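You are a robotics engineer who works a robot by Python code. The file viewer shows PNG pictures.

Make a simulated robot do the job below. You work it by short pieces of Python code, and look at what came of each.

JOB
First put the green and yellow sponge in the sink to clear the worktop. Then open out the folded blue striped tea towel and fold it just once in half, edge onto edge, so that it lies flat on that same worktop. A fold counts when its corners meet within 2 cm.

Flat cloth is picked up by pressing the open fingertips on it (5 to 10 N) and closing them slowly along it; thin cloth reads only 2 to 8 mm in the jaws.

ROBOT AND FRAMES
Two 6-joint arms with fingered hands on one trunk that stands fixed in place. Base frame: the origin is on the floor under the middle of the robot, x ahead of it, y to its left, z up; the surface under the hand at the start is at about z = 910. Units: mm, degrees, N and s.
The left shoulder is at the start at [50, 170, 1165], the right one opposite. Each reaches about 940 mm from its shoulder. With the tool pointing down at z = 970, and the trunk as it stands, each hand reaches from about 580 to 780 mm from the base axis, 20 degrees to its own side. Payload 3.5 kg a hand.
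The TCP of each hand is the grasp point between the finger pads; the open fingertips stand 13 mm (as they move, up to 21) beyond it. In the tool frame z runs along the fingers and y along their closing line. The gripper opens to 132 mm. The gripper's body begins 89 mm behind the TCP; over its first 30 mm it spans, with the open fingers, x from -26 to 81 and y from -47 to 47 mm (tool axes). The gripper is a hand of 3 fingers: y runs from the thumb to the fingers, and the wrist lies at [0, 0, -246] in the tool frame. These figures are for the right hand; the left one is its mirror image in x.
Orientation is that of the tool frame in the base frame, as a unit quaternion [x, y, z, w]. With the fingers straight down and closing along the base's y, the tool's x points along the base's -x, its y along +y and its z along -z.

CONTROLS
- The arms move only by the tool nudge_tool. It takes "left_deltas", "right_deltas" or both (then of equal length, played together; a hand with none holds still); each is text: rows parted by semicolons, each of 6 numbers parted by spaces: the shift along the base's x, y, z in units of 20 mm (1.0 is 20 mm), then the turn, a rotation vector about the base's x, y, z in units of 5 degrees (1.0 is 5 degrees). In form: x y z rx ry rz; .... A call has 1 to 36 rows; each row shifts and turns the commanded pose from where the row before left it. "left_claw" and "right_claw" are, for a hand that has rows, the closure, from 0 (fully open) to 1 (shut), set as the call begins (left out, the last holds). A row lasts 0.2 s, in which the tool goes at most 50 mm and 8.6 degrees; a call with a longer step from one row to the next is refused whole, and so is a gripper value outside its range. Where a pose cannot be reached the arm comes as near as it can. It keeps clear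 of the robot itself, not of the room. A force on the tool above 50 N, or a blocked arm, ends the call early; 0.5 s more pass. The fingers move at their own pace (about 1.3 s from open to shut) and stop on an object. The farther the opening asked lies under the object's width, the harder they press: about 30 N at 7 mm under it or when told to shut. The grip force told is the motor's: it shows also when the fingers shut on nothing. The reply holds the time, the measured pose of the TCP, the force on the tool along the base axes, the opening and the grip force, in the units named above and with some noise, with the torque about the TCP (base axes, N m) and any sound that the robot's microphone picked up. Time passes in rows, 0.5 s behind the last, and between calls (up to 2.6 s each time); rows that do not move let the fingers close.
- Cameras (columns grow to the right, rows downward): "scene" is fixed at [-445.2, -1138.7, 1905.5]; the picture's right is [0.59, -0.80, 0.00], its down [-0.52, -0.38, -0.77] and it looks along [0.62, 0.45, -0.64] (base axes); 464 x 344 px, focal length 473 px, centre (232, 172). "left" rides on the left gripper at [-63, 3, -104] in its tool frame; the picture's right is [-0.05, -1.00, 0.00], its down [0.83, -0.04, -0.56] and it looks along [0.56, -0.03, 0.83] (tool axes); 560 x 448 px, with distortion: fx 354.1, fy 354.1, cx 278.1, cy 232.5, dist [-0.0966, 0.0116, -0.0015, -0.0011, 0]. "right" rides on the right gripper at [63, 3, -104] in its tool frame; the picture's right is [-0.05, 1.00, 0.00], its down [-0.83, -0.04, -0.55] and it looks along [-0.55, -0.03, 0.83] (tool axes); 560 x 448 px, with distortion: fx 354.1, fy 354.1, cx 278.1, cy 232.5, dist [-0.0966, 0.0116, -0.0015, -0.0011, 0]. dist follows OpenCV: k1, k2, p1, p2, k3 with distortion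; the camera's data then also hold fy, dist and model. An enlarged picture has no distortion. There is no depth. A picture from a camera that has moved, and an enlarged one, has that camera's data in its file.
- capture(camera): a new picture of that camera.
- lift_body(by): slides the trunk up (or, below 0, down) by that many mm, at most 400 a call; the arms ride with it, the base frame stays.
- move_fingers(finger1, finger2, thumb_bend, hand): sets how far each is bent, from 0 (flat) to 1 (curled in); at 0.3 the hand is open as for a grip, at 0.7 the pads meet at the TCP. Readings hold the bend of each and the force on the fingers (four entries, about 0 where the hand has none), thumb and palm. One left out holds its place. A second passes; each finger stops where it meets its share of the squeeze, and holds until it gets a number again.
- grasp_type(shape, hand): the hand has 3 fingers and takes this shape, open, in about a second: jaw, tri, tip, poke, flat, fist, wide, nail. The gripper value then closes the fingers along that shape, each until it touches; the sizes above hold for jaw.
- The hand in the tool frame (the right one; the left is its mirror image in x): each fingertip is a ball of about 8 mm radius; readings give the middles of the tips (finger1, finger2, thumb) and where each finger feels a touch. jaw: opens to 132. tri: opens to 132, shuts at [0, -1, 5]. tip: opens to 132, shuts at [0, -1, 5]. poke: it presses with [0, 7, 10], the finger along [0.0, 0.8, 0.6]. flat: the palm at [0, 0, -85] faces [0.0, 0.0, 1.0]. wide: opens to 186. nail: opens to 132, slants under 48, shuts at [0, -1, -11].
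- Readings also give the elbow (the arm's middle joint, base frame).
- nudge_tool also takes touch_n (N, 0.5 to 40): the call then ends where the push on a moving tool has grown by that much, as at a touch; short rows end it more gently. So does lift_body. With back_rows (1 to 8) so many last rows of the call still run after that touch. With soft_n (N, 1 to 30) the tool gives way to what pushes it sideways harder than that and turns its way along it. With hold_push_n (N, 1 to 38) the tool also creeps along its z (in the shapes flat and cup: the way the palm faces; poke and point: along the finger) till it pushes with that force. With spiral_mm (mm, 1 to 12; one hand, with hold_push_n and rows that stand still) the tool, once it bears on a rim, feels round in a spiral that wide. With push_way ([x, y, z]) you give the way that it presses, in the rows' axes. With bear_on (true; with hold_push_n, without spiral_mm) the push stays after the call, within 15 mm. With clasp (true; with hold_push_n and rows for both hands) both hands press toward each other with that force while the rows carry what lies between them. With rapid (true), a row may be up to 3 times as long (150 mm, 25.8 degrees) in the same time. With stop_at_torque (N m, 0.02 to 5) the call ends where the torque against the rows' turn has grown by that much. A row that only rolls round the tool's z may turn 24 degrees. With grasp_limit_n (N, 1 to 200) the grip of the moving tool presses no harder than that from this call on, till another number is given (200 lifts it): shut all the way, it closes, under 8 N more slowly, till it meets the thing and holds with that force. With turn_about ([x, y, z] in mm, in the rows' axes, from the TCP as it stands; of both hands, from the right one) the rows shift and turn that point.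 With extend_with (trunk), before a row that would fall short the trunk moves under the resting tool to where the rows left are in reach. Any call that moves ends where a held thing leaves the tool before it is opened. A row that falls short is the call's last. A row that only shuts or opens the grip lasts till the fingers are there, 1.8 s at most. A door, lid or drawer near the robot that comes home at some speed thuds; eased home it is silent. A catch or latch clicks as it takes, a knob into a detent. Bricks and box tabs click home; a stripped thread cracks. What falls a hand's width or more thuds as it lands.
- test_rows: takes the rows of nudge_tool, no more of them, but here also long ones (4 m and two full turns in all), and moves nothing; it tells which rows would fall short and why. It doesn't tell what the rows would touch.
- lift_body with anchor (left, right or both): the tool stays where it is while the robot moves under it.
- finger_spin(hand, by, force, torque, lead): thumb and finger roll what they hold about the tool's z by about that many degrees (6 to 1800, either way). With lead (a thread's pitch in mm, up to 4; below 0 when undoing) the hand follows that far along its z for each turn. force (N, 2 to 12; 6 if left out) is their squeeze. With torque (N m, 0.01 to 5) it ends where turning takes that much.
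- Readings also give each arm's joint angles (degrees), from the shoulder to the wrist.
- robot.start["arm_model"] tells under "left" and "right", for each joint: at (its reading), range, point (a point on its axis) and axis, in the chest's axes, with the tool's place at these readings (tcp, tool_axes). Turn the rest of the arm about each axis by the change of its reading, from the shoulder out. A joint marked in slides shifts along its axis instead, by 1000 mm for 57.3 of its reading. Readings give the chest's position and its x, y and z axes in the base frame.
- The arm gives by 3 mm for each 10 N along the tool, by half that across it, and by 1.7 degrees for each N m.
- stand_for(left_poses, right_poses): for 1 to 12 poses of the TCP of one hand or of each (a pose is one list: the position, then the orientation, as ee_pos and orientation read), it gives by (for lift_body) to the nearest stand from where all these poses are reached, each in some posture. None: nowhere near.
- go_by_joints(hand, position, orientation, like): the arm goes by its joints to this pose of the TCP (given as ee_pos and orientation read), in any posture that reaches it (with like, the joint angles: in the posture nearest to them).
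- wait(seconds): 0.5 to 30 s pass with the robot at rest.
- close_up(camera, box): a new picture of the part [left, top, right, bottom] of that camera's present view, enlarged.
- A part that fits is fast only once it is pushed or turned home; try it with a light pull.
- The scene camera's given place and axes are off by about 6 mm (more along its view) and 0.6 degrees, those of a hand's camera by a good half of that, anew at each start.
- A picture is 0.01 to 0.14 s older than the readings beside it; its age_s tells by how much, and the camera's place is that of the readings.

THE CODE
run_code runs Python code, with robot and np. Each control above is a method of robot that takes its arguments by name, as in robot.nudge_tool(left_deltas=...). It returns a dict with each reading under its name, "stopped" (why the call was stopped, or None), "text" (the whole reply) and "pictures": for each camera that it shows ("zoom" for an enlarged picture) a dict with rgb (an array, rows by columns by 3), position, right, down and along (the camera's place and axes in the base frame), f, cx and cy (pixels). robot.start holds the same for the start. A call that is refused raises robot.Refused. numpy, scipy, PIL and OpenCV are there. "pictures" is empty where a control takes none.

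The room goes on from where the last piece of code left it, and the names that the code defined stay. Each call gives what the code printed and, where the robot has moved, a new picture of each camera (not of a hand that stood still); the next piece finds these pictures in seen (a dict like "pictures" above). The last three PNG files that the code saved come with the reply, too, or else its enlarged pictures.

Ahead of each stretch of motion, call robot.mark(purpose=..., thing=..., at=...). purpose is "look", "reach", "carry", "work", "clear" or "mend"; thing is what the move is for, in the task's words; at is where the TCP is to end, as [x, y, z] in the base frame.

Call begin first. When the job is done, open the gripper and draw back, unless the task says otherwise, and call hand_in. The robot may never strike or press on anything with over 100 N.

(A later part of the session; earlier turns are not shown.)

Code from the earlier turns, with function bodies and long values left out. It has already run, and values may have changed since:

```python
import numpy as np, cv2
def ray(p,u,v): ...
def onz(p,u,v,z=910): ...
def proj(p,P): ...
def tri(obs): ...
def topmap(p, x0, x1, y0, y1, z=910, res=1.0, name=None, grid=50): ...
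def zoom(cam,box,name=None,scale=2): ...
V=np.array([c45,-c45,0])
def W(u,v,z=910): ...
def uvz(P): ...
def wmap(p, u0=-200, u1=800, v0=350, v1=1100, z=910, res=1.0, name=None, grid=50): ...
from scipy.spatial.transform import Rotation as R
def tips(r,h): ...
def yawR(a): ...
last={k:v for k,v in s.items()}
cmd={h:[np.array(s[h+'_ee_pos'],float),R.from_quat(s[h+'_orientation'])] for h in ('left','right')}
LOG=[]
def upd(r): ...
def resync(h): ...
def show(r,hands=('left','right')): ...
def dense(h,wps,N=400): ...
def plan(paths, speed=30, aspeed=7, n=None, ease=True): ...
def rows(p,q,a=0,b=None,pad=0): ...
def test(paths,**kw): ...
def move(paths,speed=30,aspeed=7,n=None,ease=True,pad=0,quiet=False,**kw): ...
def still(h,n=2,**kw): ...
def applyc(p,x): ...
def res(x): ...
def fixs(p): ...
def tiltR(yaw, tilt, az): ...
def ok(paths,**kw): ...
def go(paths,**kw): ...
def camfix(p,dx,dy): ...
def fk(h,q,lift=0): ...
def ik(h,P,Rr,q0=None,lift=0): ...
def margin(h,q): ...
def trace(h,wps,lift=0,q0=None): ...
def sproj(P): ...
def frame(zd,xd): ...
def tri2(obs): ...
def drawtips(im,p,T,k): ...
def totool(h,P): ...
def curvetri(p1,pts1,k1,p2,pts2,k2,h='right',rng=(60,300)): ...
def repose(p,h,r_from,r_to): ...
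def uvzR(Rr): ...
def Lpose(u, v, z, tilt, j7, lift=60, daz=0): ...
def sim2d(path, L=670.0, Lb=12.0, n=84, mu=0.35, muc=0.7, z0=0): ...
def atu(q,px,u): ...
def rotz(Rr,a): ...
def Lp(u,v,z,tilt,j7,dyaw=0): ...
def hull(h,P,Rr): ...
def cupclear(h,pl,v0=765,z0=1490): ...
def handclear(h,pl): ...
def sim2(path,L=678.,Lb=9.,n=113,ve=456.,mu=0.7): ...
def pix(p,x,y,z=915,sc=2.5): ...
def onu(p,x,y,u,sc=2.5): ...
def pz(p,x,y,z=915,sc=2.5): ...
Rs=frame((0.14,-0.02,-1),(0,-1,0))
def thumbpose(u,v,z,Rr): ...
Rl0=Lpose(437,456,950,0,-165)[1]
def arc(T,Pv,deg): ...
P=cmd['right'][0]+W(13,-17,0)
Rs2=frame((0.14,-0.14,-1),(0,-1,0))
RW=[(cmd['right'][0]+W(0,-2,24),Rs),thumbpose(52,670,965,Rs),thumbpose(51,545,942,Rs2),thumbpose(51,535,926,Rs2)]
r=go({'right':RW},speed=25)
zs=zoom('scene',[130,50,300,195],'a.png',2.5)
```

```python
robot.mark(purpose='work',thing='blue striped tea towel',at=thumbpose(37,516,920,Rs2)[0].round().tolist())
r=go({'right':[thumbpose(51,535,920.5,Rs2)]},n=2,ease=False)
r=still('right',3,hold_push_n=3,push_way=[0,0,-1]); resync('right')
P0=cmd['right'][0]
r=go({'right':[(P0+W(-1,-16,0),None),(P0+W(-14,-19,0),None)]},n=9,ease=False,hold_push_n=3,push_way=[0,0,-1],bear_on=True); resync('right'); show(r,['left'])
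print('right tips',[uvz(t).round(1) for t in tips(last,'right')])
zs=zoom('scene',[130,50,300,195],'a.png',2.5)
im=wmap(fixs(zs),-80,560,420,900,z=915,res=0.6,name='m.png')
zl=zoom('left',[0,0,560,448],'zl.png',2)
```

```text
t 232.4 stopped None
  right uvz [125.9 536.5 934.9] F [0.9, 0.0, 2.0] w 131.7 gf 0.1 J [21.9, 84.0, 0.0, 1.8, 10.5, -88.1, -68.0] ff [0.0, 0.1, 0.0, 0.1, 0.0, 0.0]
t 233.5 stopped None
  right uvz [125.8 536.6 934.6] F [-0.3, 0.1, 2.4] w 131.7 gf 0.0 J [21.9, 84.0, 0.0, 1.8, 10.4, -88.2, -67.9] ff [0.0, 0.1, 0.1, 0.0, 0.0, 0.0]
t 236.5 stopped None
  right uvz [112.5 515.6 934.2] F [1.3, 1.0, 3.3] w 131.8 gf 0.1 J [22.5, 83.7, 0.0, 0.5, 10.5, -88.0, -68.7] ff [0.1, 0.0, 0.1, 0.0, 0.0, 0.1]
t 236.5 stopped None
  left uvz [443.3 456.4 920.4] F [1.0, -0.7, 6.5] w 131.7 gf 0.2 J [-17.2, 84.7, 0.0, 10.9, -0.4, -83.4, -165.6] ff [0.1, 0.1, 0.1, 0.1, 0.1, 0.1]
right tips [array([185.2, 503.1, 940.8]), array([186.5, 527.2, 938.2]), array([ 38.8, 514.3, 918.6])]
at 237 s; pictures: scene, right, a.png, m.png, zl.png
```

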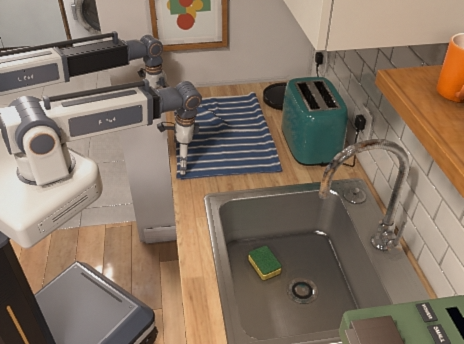

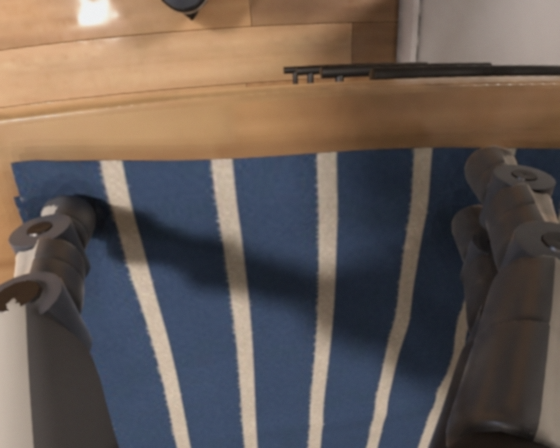

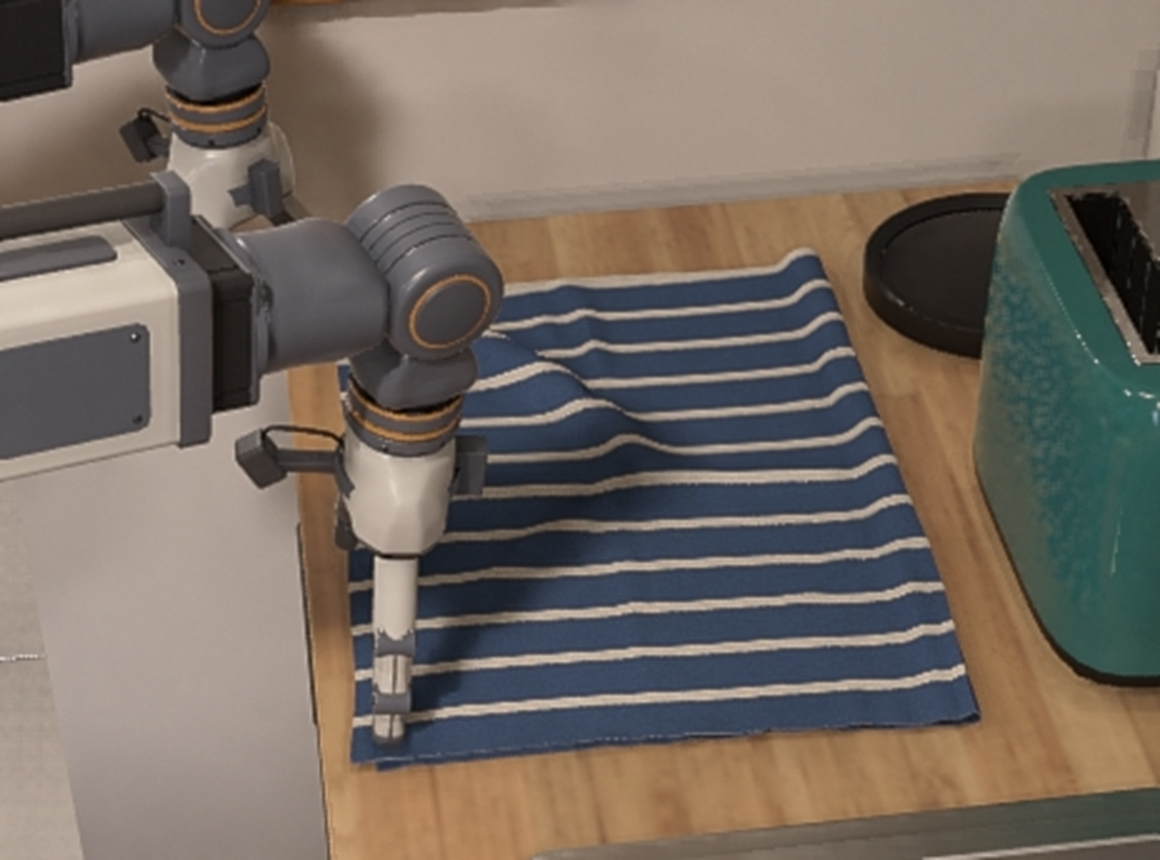

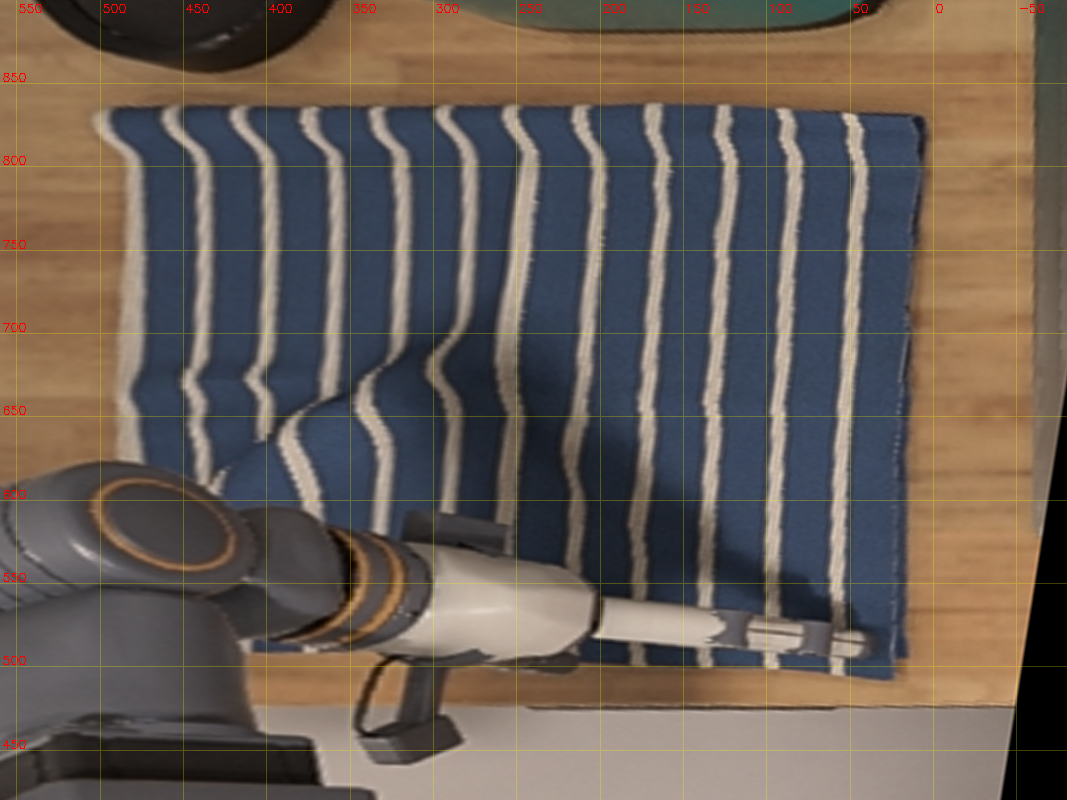

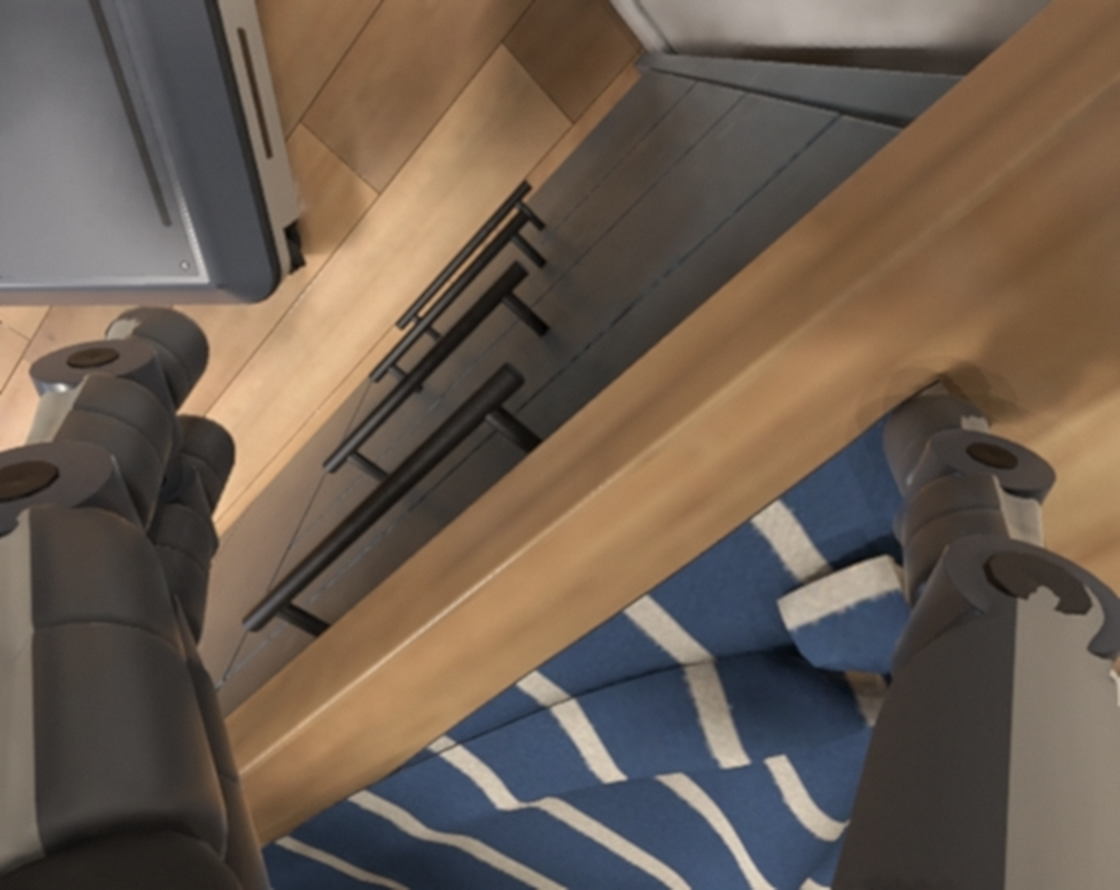

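```python
resync('left')
Rl1=Lpose(450,470,960,0,-150)[1]
LW=[thumbpose(495,511,940,Rl0),thumbpose(528,528,968,Rl1)]
robot.mark(purpose='look',thing='blue striped tea towel',at=LW[-1][0].round().tolist())
r=go({'left':LW},speed=16,aspeed=5); show(r,['right'])
zl=zoom('left',[0,0,560,448],'zl.png',2)
zl2=zoom('left',[250,110,500,330],'zl2.png',2)
im=wmap(zl,330,540,470,700,z=916,res=0.25,name='ml.png',grid=20)
```

```text
t 238.4 stopped None
  left uvz [463.4 487.1 969.2] F [0.6, -0.3, 0.5] w 131.5 gf 0.0 J [-16.5, 89.4, 0.0, 13.3, 0.7, -90.1, -150.5] ff [0.0, 0.1, 0.0, 0.0, 0.0, 0.0]
t 238.4 stopped None
  right uvz [111.3 517.2 935.2] F [0.0, -0.1, 4.9] w 131.8 gf 0.0 J [22.6, 83.6, 0.0, 0.5, 10.3, -88.0, -68.7] ff [0.0, 0.0, 0.1, 0.0, 0.1, 0.0]
at 238 s; pictures: scene, left, zl.png, zl2.png, ml.png
```

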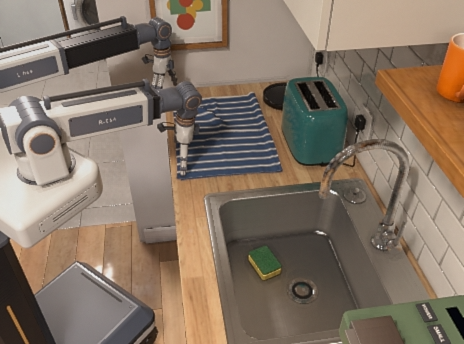

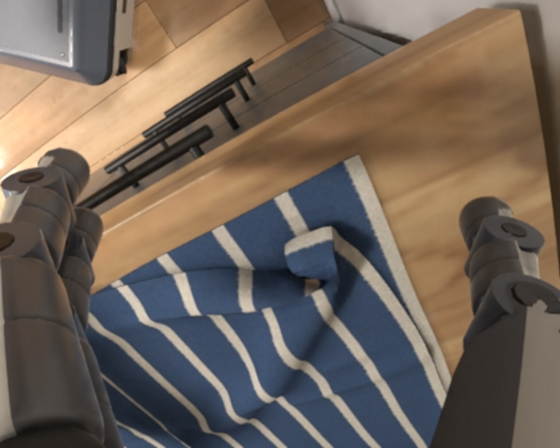

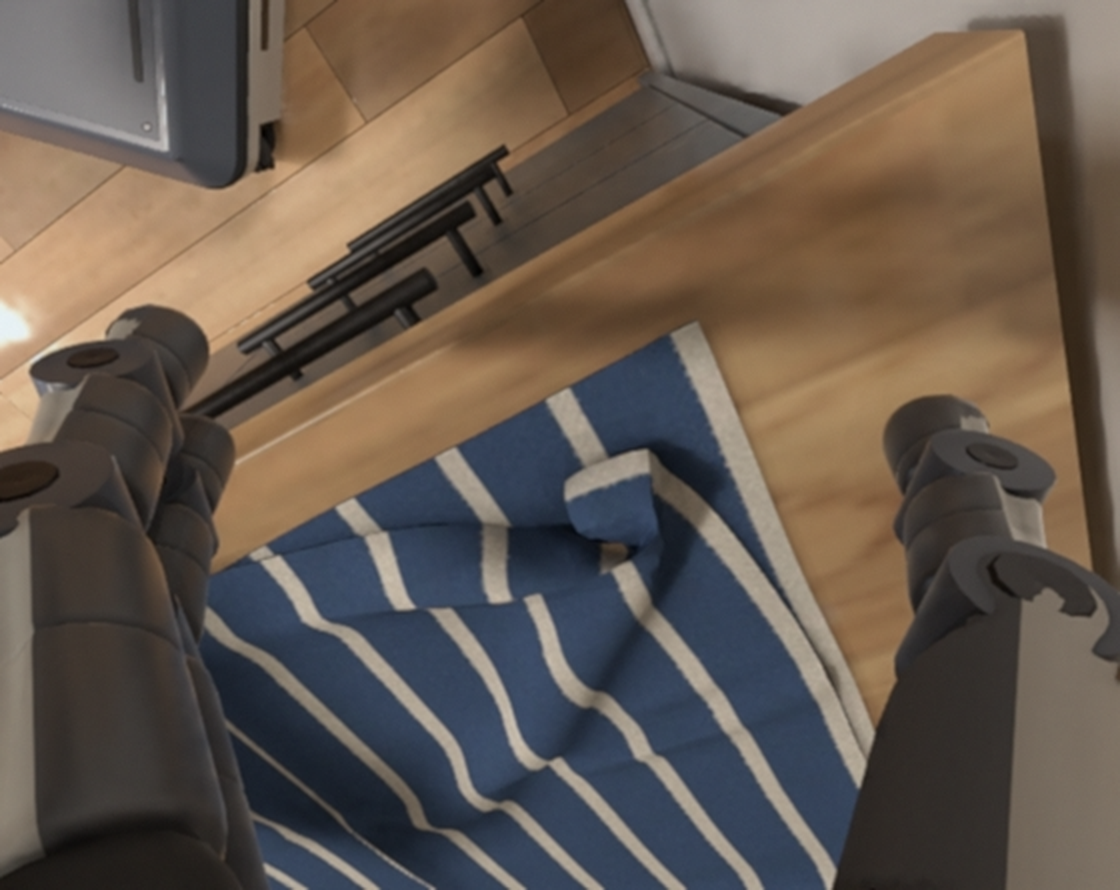

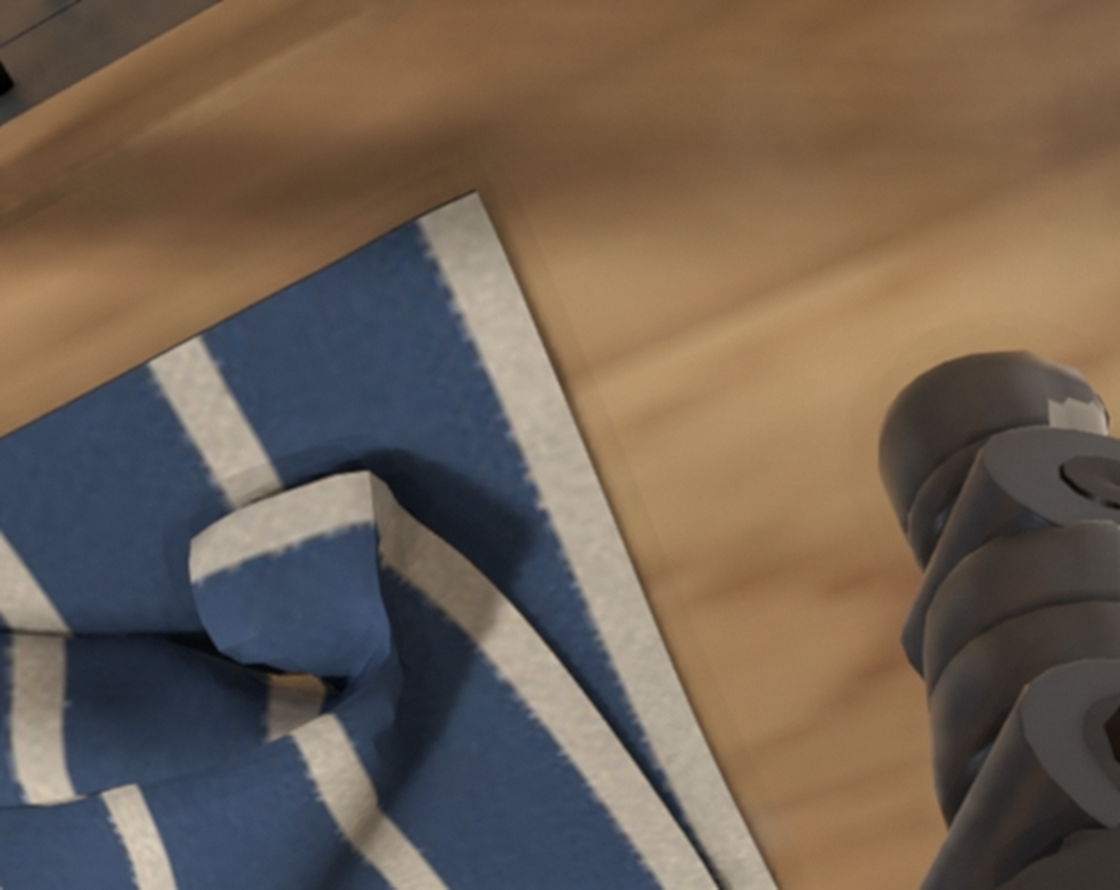

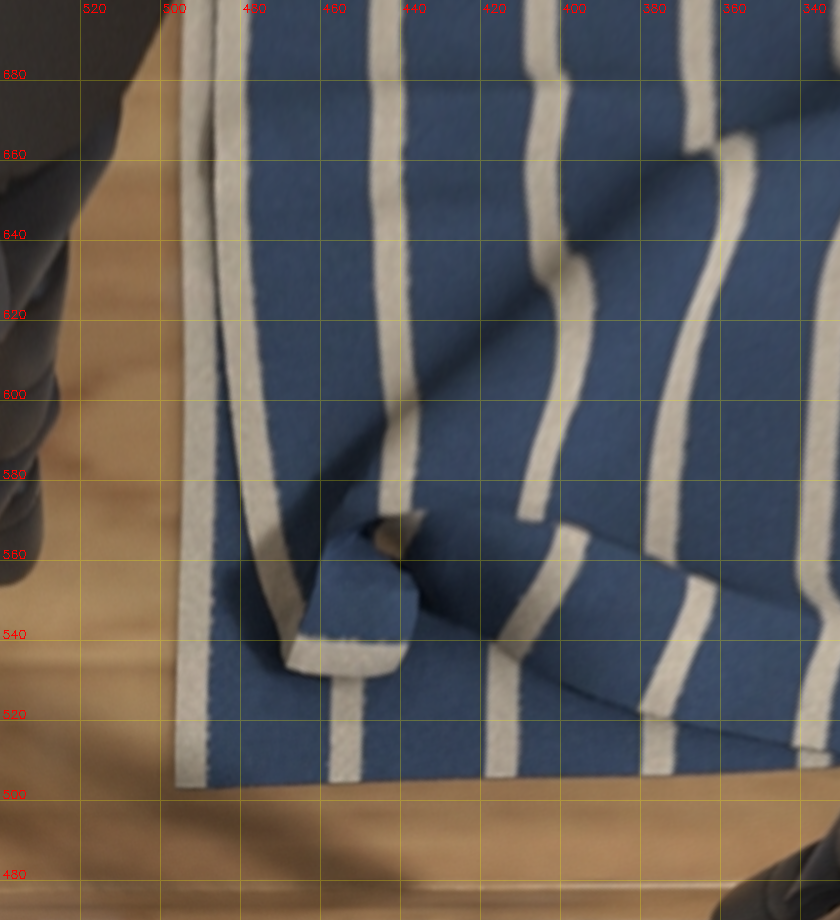

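```python
rp=[r for r in LOG if 'left_ee_pos' in r][-2]
print(rp['t'],uvz(rp['left_ee_pos']))
def recam(p,rnow,rold,h='left'):
    R1=R.from_quat(rnow[h+'_orientation']); R0=R.from_quat(rold[h+'_orientation']); D=R0*R1.inv()
    q=dict(p); q['position']=np.array(rold[h+'_ee_pos'])+D.apply(np.array(p['position'])-np.array(rnow[h+'_ee_pos']))
    for k in('right','down','along'): q[k]=D.apply(np.array(p[k]))
    return q
zo=recam(zl,LOG[-1],rp)
def tr(a,b):
    o1,d1=ray(zo,a[0]/2,a[1]/2); o2,d2=ray(zl,b[0]/2,b[1]/2)
    d1=d1/np.linalg.norm(d1); d2=d2/np.linalg.norm(d2)
    t=np.linalg.lstsq(np.c_[d1,-d2],o2-o1,rcond=None)[0]; p1=o1+t[0]*d1; p2=o2+t[1]*d2
    return uvz((p1+p2)/2).round(1),round(np.linalg.norm(p1-p2),1)
for n,a,b in [('corner',(778,598),(566,482)),('stripe end',(788,628),(565,500)),('K',(892,556),(649,449)),('Kin',(900,585),(651,470)),('hem3',(698,662),(497,524)),('ridge3',(735,765),(497,602)),('bottom b2',(765,507),(557,396)),('2nd stripe hem',(863,673),(613,543))]:
    print(n,tr(a,b))
print(uvz(zl['position']),uvz(zo['position']))
```

```text
236.5 [443.28524113 456.43742726 920.4       ]
corner (array([444.1, 532.8, 915.8]), np.float64(4.6))
stripe end (array([443.7, 532.7, 924.9]), np.float64(4.2))
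K (array([472.8, 526.2, 927.7]), np.float64(3.4))
Kin (array([470.7, 530.5, 931.2]), np.float64(2.7))
hem3 (array([416.3, 537. , 916.2]), np.float64(3.7))
ridge3 (array([413.1, 547.1, 939.7]), np.float64(4.7))
bottom b2 (array([458.3, 502.8, 920.7]), np.float64(6.5))
2nd stripe hem (array([451.2, 547.4, 933.6]), np.float64(3.4))
[ 495.61114293  433.6685889  1072.7       ] [ 485.61656935  411.20988584 1024.13055552]
at 238 s; pictures: none, as the robot has not moved
```

```python
Rl2=R.from_rotvec(V*np.radians(10))*Lpose(405,479,930,0,-166)[1]
print(uvz(Rl2.apply([0,0,1])))
if uvz(Rl2.apply([0,0,1]))[0]>0: Rl2=R.from_rotvec(-V*np.radians(10))*Lpose(405,479,930,0,-166)[1]
LW=[thumbpose(462,533,962,Rl2),thumbpose(455,534,944,Rl2)]
trace('left',LW+[thumbpose(455,534,920,Rl2),thumbpose(460,503,920,Rl2),thumbpose(488,503,920,Rl2)],60)
robot.mark(purpose='reach',thing='blue striped tea towel',at=thumbpose(455,534,921,Rl2)[0].round().tolist())
r=go({'left':LW},speed=16,aspeed=5)
print('left tips',[uvz(t).round(1) for t in tips(last,'left')])
zl=zoom('left',[0,0,560,448],'zl.png',2)
zl2=zoom('left',[330,100,560,330],'zl2.png',2)
print(proj(zl2,np.array([W(455,534,z) for z in(916,922,928,936)]))*2)
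```

```text
[ 1.73648178e-01  8.54447104e-18 -9.84807753e-01]
left [417. 474. 974.] tz [-0.17 -0.   -0.98] q [ -16.   89.   12.    9.  -94. -170.] margin 1.5
left [410. 475. 956.] tz [-0.17 -0.   -0.98] q [ -17.   88.   12.    9.  -92. -170.] margin 1.9
left [410. 475. 932.] tz [-0.17 -0.   -0.98] q [ -17.   85.   12.    9.  -90. -170.] margin 1.5
left [415. 444. 932.] tz [-0.17 -0.   -0.98] q [ -15.   85.   11.    9.  -90. -172.] margin -0.3
left [443. 444. 932.] tz [-0.17 -0.   -0.98] q [ -13.   85.   12.    8.  -91. -174.] margin -2.4
t 240.2 stopped None
  left uvz [410.1 474.4 953.5] F [0.7, -0.5, -0.1] w 131.5 gf 0.0 J [-17.0, 87.5, 0.0, 12.4, 8.7, -92.9, -170.0] ff [0.0, 0.0, 0.0, 0.0, 0.0, 0.0]
left tips [array([373.7, 408.3, 956.3]), array([355. , 423.4, 958.8]), array([454.3, 533.4, 940.7])]
[[638.57056084 342.04596844]
 [653.95013362 371.90067419]
 [670.34924503 403.73450033]
 [693.98400352 449.61410768]]
at 240 s; pictures: scene, left, zl.png, zl2.png
```

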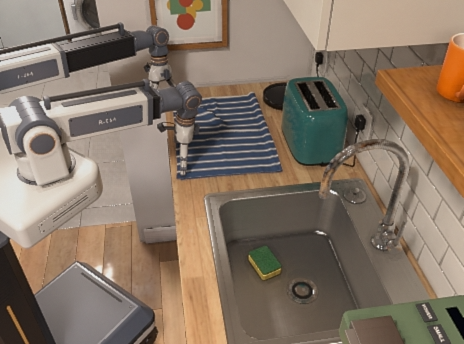

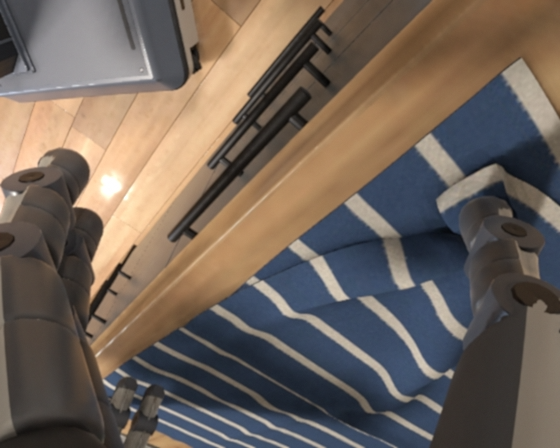

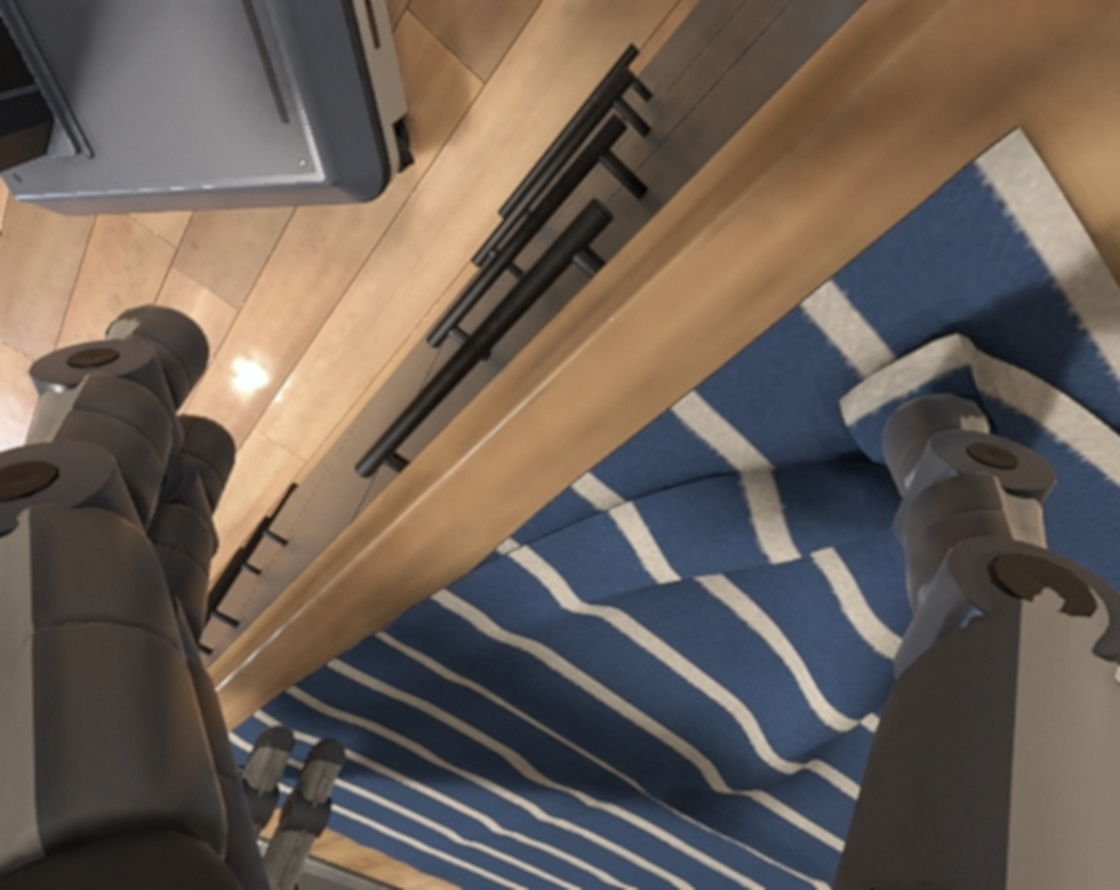

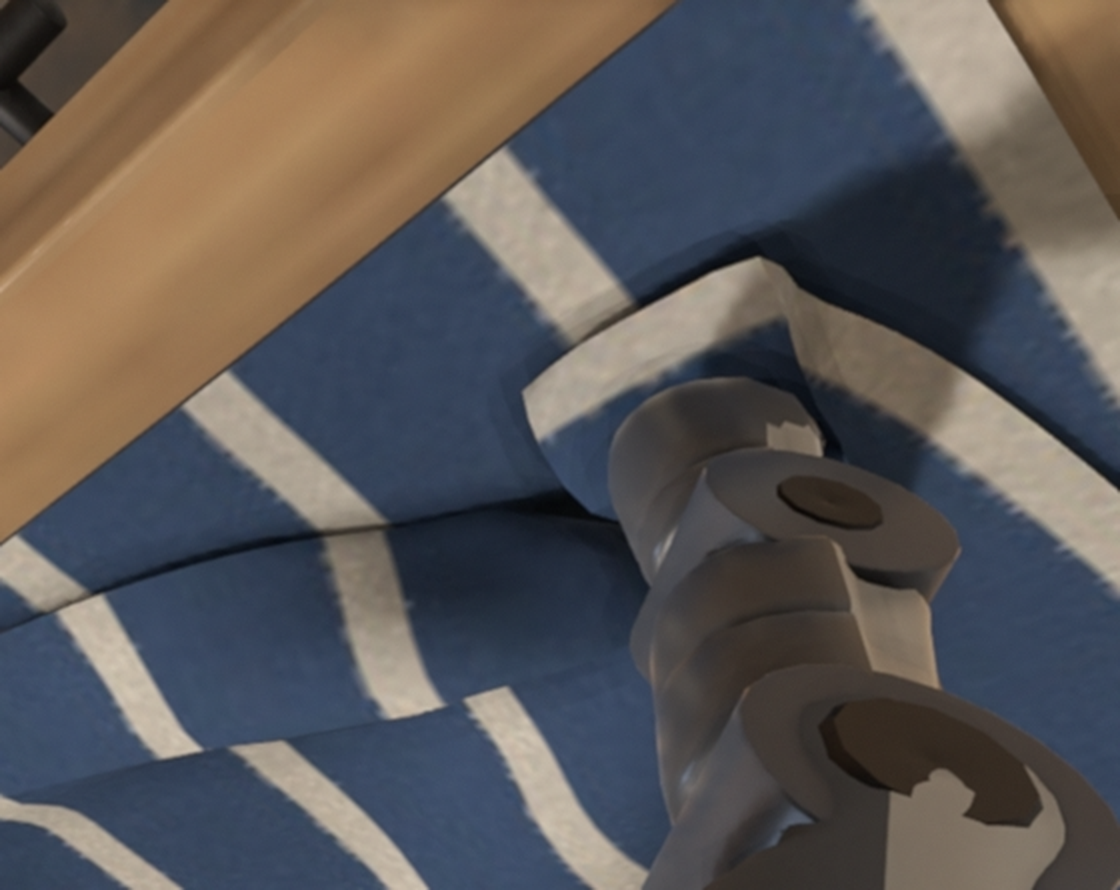

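```python
Rl3=R.from_rotvec(-V*np.radians(10))*Lpose(405,479,930,0,-158)[1]
print(uvz(Rl3.apply([0,0,1])),uvz(Rl3.apply([0,-1,0])))
robot.mark(purpose='mend',thing='blue striped tea towel',at=thumbpose(455,533,920,Rl3)[0].round().tolist())
r=go({'left':[thumbpose(455,533,924,Rl3)]},n=4,ease=False)
r=still('left',5,hold_push_n=5,push_way=[0,0,-1],bear_on=True); resync('left')
print('left tips',[uvz(t).round(1) for t in tips(last,'left')])
zl2=zoom('left',[330,100,560,330],'zl2.png',2)
F1=np.array([12,74,5.])
def f1pose(u,v,z,Rr): return (W(u,v,z)-Rr.apply(F1),Rr)
Rb=frame((-0.03,0.9,-1),(0,-1,0))
RW=[(cmd['right'][0]+W(2,3,25),Rs2),(W(230,660,990),frame((0.05,0.3,-1),(0,-1,0))),f1pose(455,778,960,Rb),f1pose(459,781,927,Rb)]
trace('right',RW+[f1pose(459,781,920,Rb),f1pose(462,796,920,Rb)],60)
P,Rr=RW[-1]; print([uvz(P+Rr.apply(t)).round(1) for t in ([12,74,5],[-12,74,5],[0,-75,4],[63,3,-104],[90,3,-104])])
print(ok({'right':RW},speed=28,aspeed=6))
```

```text
[-1.73648178e-01  5.33331677e-18 -9.84807753e-01] [ 0.70634876  0.69682074 -0.12454834]
t 241.7 stopped None
  left uvz [401.7 481.2 935.7] F [-0.5, -1.0, 0.3] w 131.5 gf 0.1 J [-17.8, 85.9, 0.0, 12.6, 9.1, -91.4, -161.7] ff [0.0, 0.1, 0.2, 0.1, 0.1, 0.0]
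t 243.2 stopped None
  left uvz [401.8 481.4 932.9] F [-1.5, 0.0, 5.4] w 131.8 gf 0.1 J [-17.8, 85.7, 0.0, 12.5, 9.0, -90.6, -161.8] ff [0.0, 0.0, 0.1, 0.0, 0.0, 0.0]
left tips [array([356.9, 420.8, 936.9]), array([340.4, 438.3, 939.1]), array([453.6, 533.7, 919. ])]
right [115. 519. 959.] tz [ 0.14 -0.14 -0.98] q [ 22.  87.   1.  10. -91. -68.] margin 3.0
right [230. 660. 990.] tz [ 0.05  0.29 -0.96] q [ 10.  90.   6.  -7. -75. -54.] margin 31.2
right [381. 784. 974.] tz [-0.02  0.67 -0.74] q [ -0.  84.  14. -35. -58. -33.] margin 10.0
right [385. 787. 941.] tz [-0.02  0.67 -0.74] q [ -1.  81.  15. -36. -56. -31.] margin 7.4
right [385. 787. 934.] tz [-0.02  0.67 -0.74] q [ -1.  81.  15. -37. -56. -31.] margin 7.1
right [388. 802. 934.] tz [-0.02  0.67 -0.74] q [  0.  81.  15. -36. -55. -32.] margin 3.5
[array([459., 781., 927.]), array([459.5, 798.8, 943. ]), array([310.3, 789.3, 940.2]), array([389.4, 670.2, 976. ]), array([388.9, 650.1, 958. ])]
True
at 243 s; pictures: scene, left, zl2.png
```

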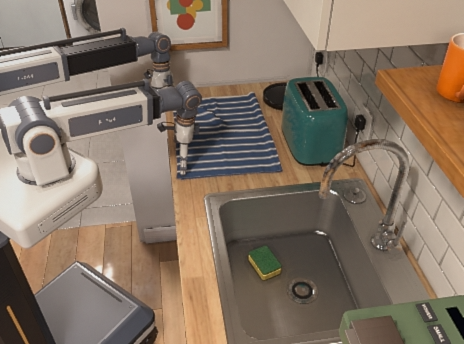

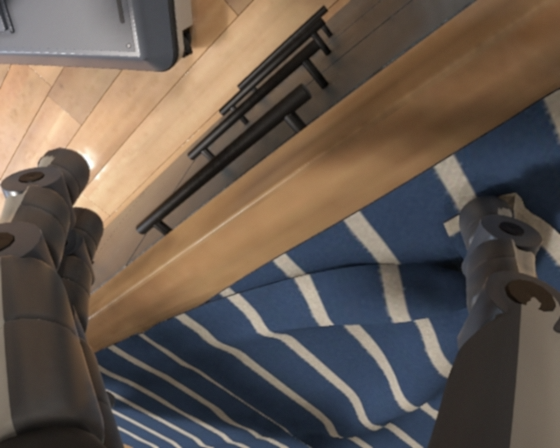

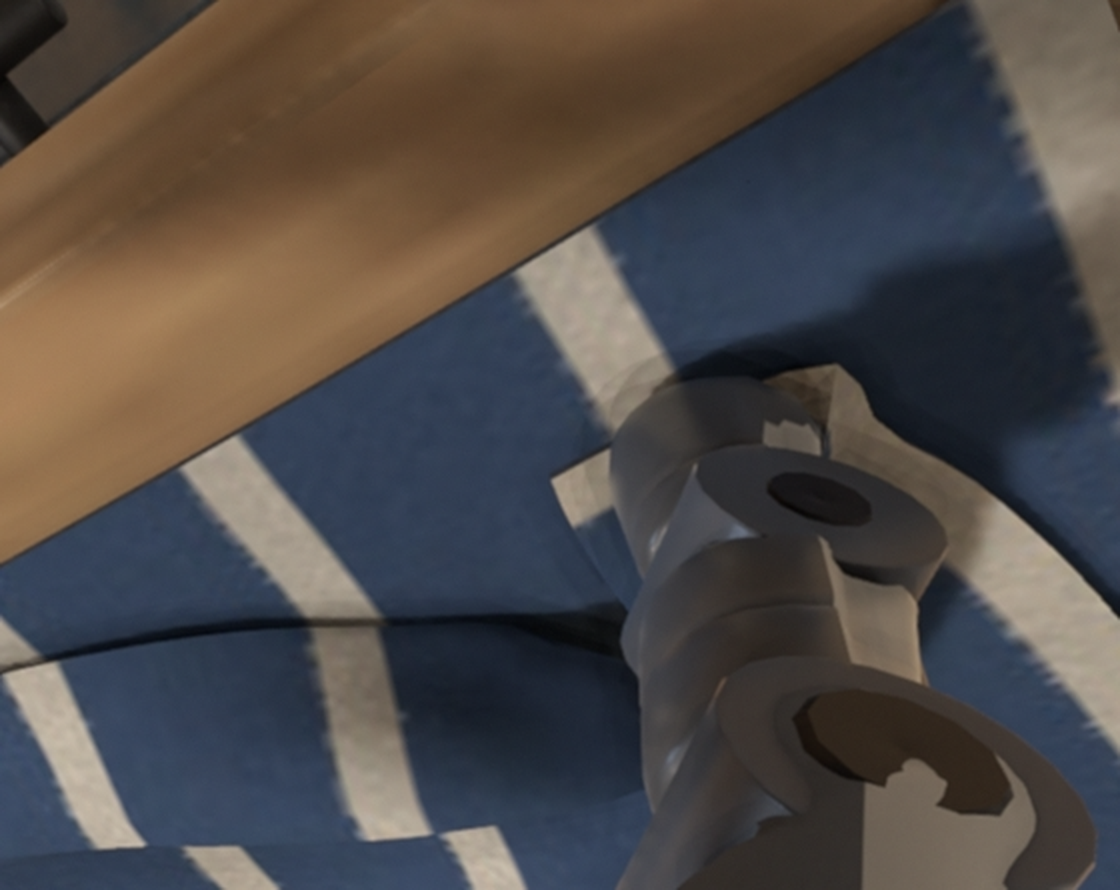

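```python
robot.mark(purpose='reach',thing='blue striped tea towel',at=RW[-1][0].round().tolist())
r=go({'right':RW},speed=28,aspeed=6); show(r,['left'])
print('right tips',[uvz(t).round(1) for t in tips(last,'right')])
zs=zoom('scene',[130,50,300,195],'a.png',2.5)
im=wmap(fixs(zs),-80,560,420,900,z=915,res=0.6,name='m.png')
zr=zoom('right',[0,0,560,448],'zr.png',2)
```

```text
t 247.6 stopped None
  right uvz [386.5 787.6 940.5] F [-0.1, -0.9, 0.1] w 131.7 gf 0.0 J [-0.5, 81.5, 0.0, 14.5, -36.2, -56.2, -31.4] ff [0.0, 0.0, 0.1, 0.0, 0.1, 0.0]
t 247.6 stopped None
  left uvz [402.1 481.6 932.6] F [-0.6, -0.1, 3.2] w 130.9 gf 0.1 J [-17.8, 85.7, 0.0, 12.5, 9.0, -90.6, -161.9] ff [0.1, 0.1, 0.1, 0.0, 0.0, 0.1]
right tips [array([459. , 782.3, 926.3]), array([460.4, 799.9, 942.9]), array([311.3, 790.8, 939. ])]
at 248 s; pictures: scene, right, a.png, m.png, zr.png
```

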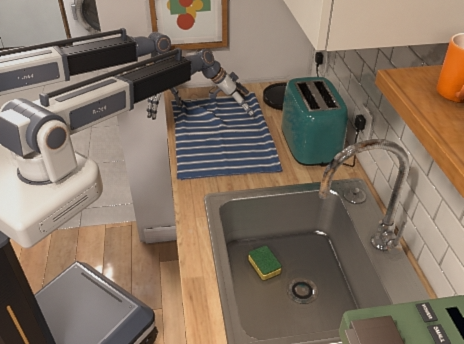

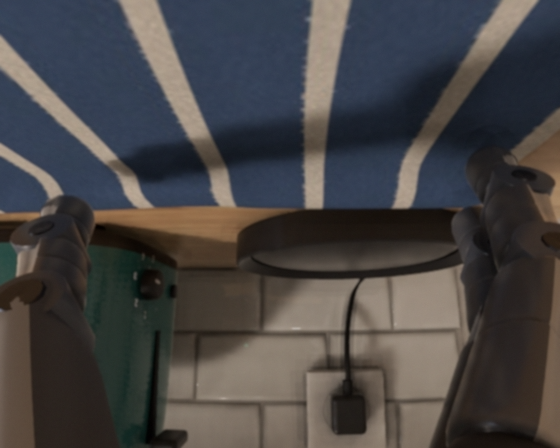

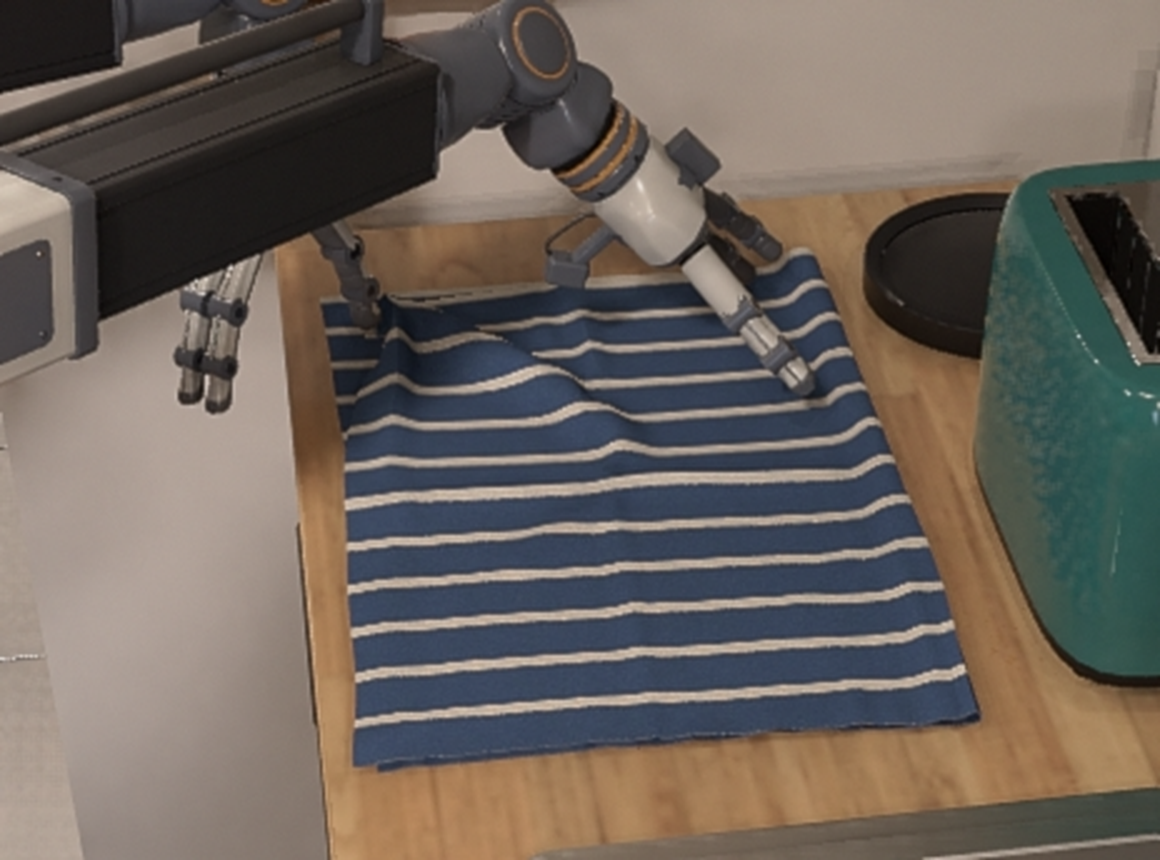

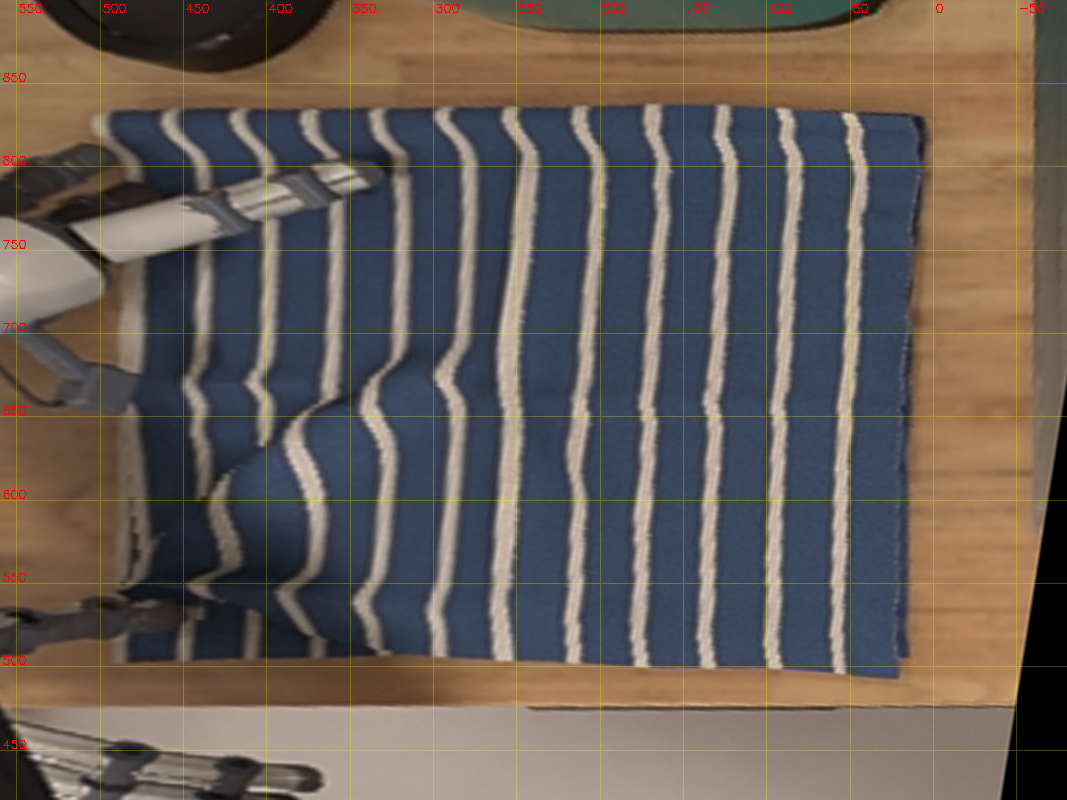

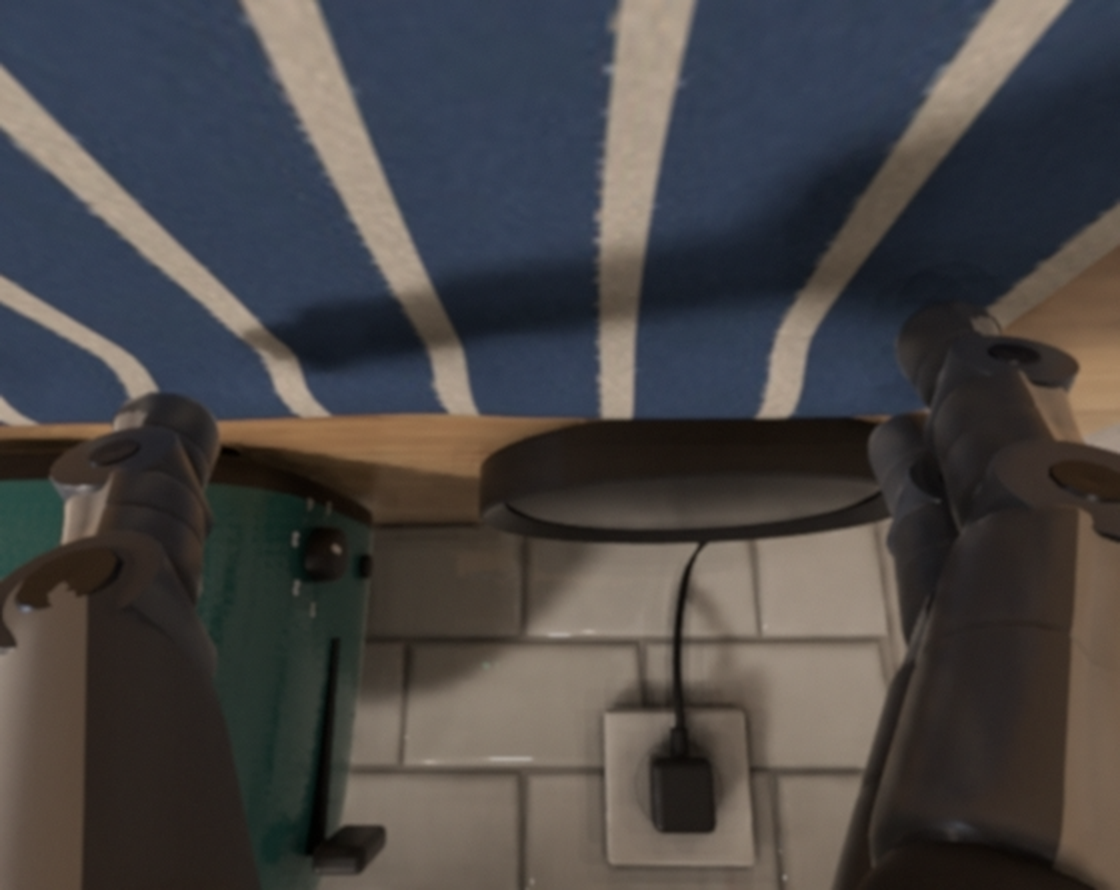

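```python
robot.mark(purpose='work',thing='blue striped tea towel',at=f1pose(462,797,920,Rb)[0].round().tolist())
r=go({'right':[f1pose(459,781,920.5,Rb)]},n=2,ease=False)
r=still('right',3,hold_push_n=3,push_way=[0,0,-1]); resync('right')
P0=cmd['right'][0]
r=go({'right':[(P0+W(3,16,0),None)]},n=6,ease=False,hold_push_n=3,push_way=[0,0,-1],bear_on=True); resync('right'); show(r,['left'])
print('right tips',[uvz(t).round(1) for t in tips(last,'right')])
zs=zoom('scene',[150,60,290,150],'a.png',2.5)
zs=zoom('scene',[130,50,300,195])
im=wmap(fixs(zs),-80,560,420,900,z=915,res=0.6,name='m.png')
zl=zoom('left',[0,0,560,448],'zl.png',2)
```

```text
t 248.3 stopped None
  right uvz [386.  788.2 934.2] F [-0.2, 0.7, 0.2] w 131.7 gf 0.0 J [-0.5, 81.0, 0.0, 14.6, -36.4, -55.7, -31.1] ff [0.1, 0.0, 0.1, 0.1, 0.0, 0.0]
t 249.4 stopped None
  right uvz [384.9 787.6 931.6] F [0.2, -0.4, 1.3] w 131.7 gf 0.0 J [-0.5, 80.8, 0.0, 14.6, -36.4, -55.3, -30.8] ff [0.0, 0.1, 0.1, 0.0, 0.1, 0.0]
t 251.2 stopped None
  right uvz [388.8 802.8 931.5] F [-1.4, -0.1, 1.4] w 132.0 gf 0.1 J [0.4, 81.0, 0.0, 15.3, -35.7, -54.9, -32.0] ff [0.1, 0.0, 0.0, 0.0, 0.1, 0.0]
t 251.2 stopped None
  left uvz [401.7 481.3 932.5] F [-0.7, 0.4, 6.2] w 132.0 gf 0.0 J [-17.8, 85.6, 0.0, 12.4, 9.0, -90.5, -161.9] ff [0.1, 0.1, 0.0, 0.0, 0.0, 0.0]
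right tips [array([464.4, 796.5, 918.3]), array([462.8, 814.9, 934.4]), array([313.7, 806.1, 929.5])]
at 251 s; pictures: scene, right, a.png, m.png, zl.png
```

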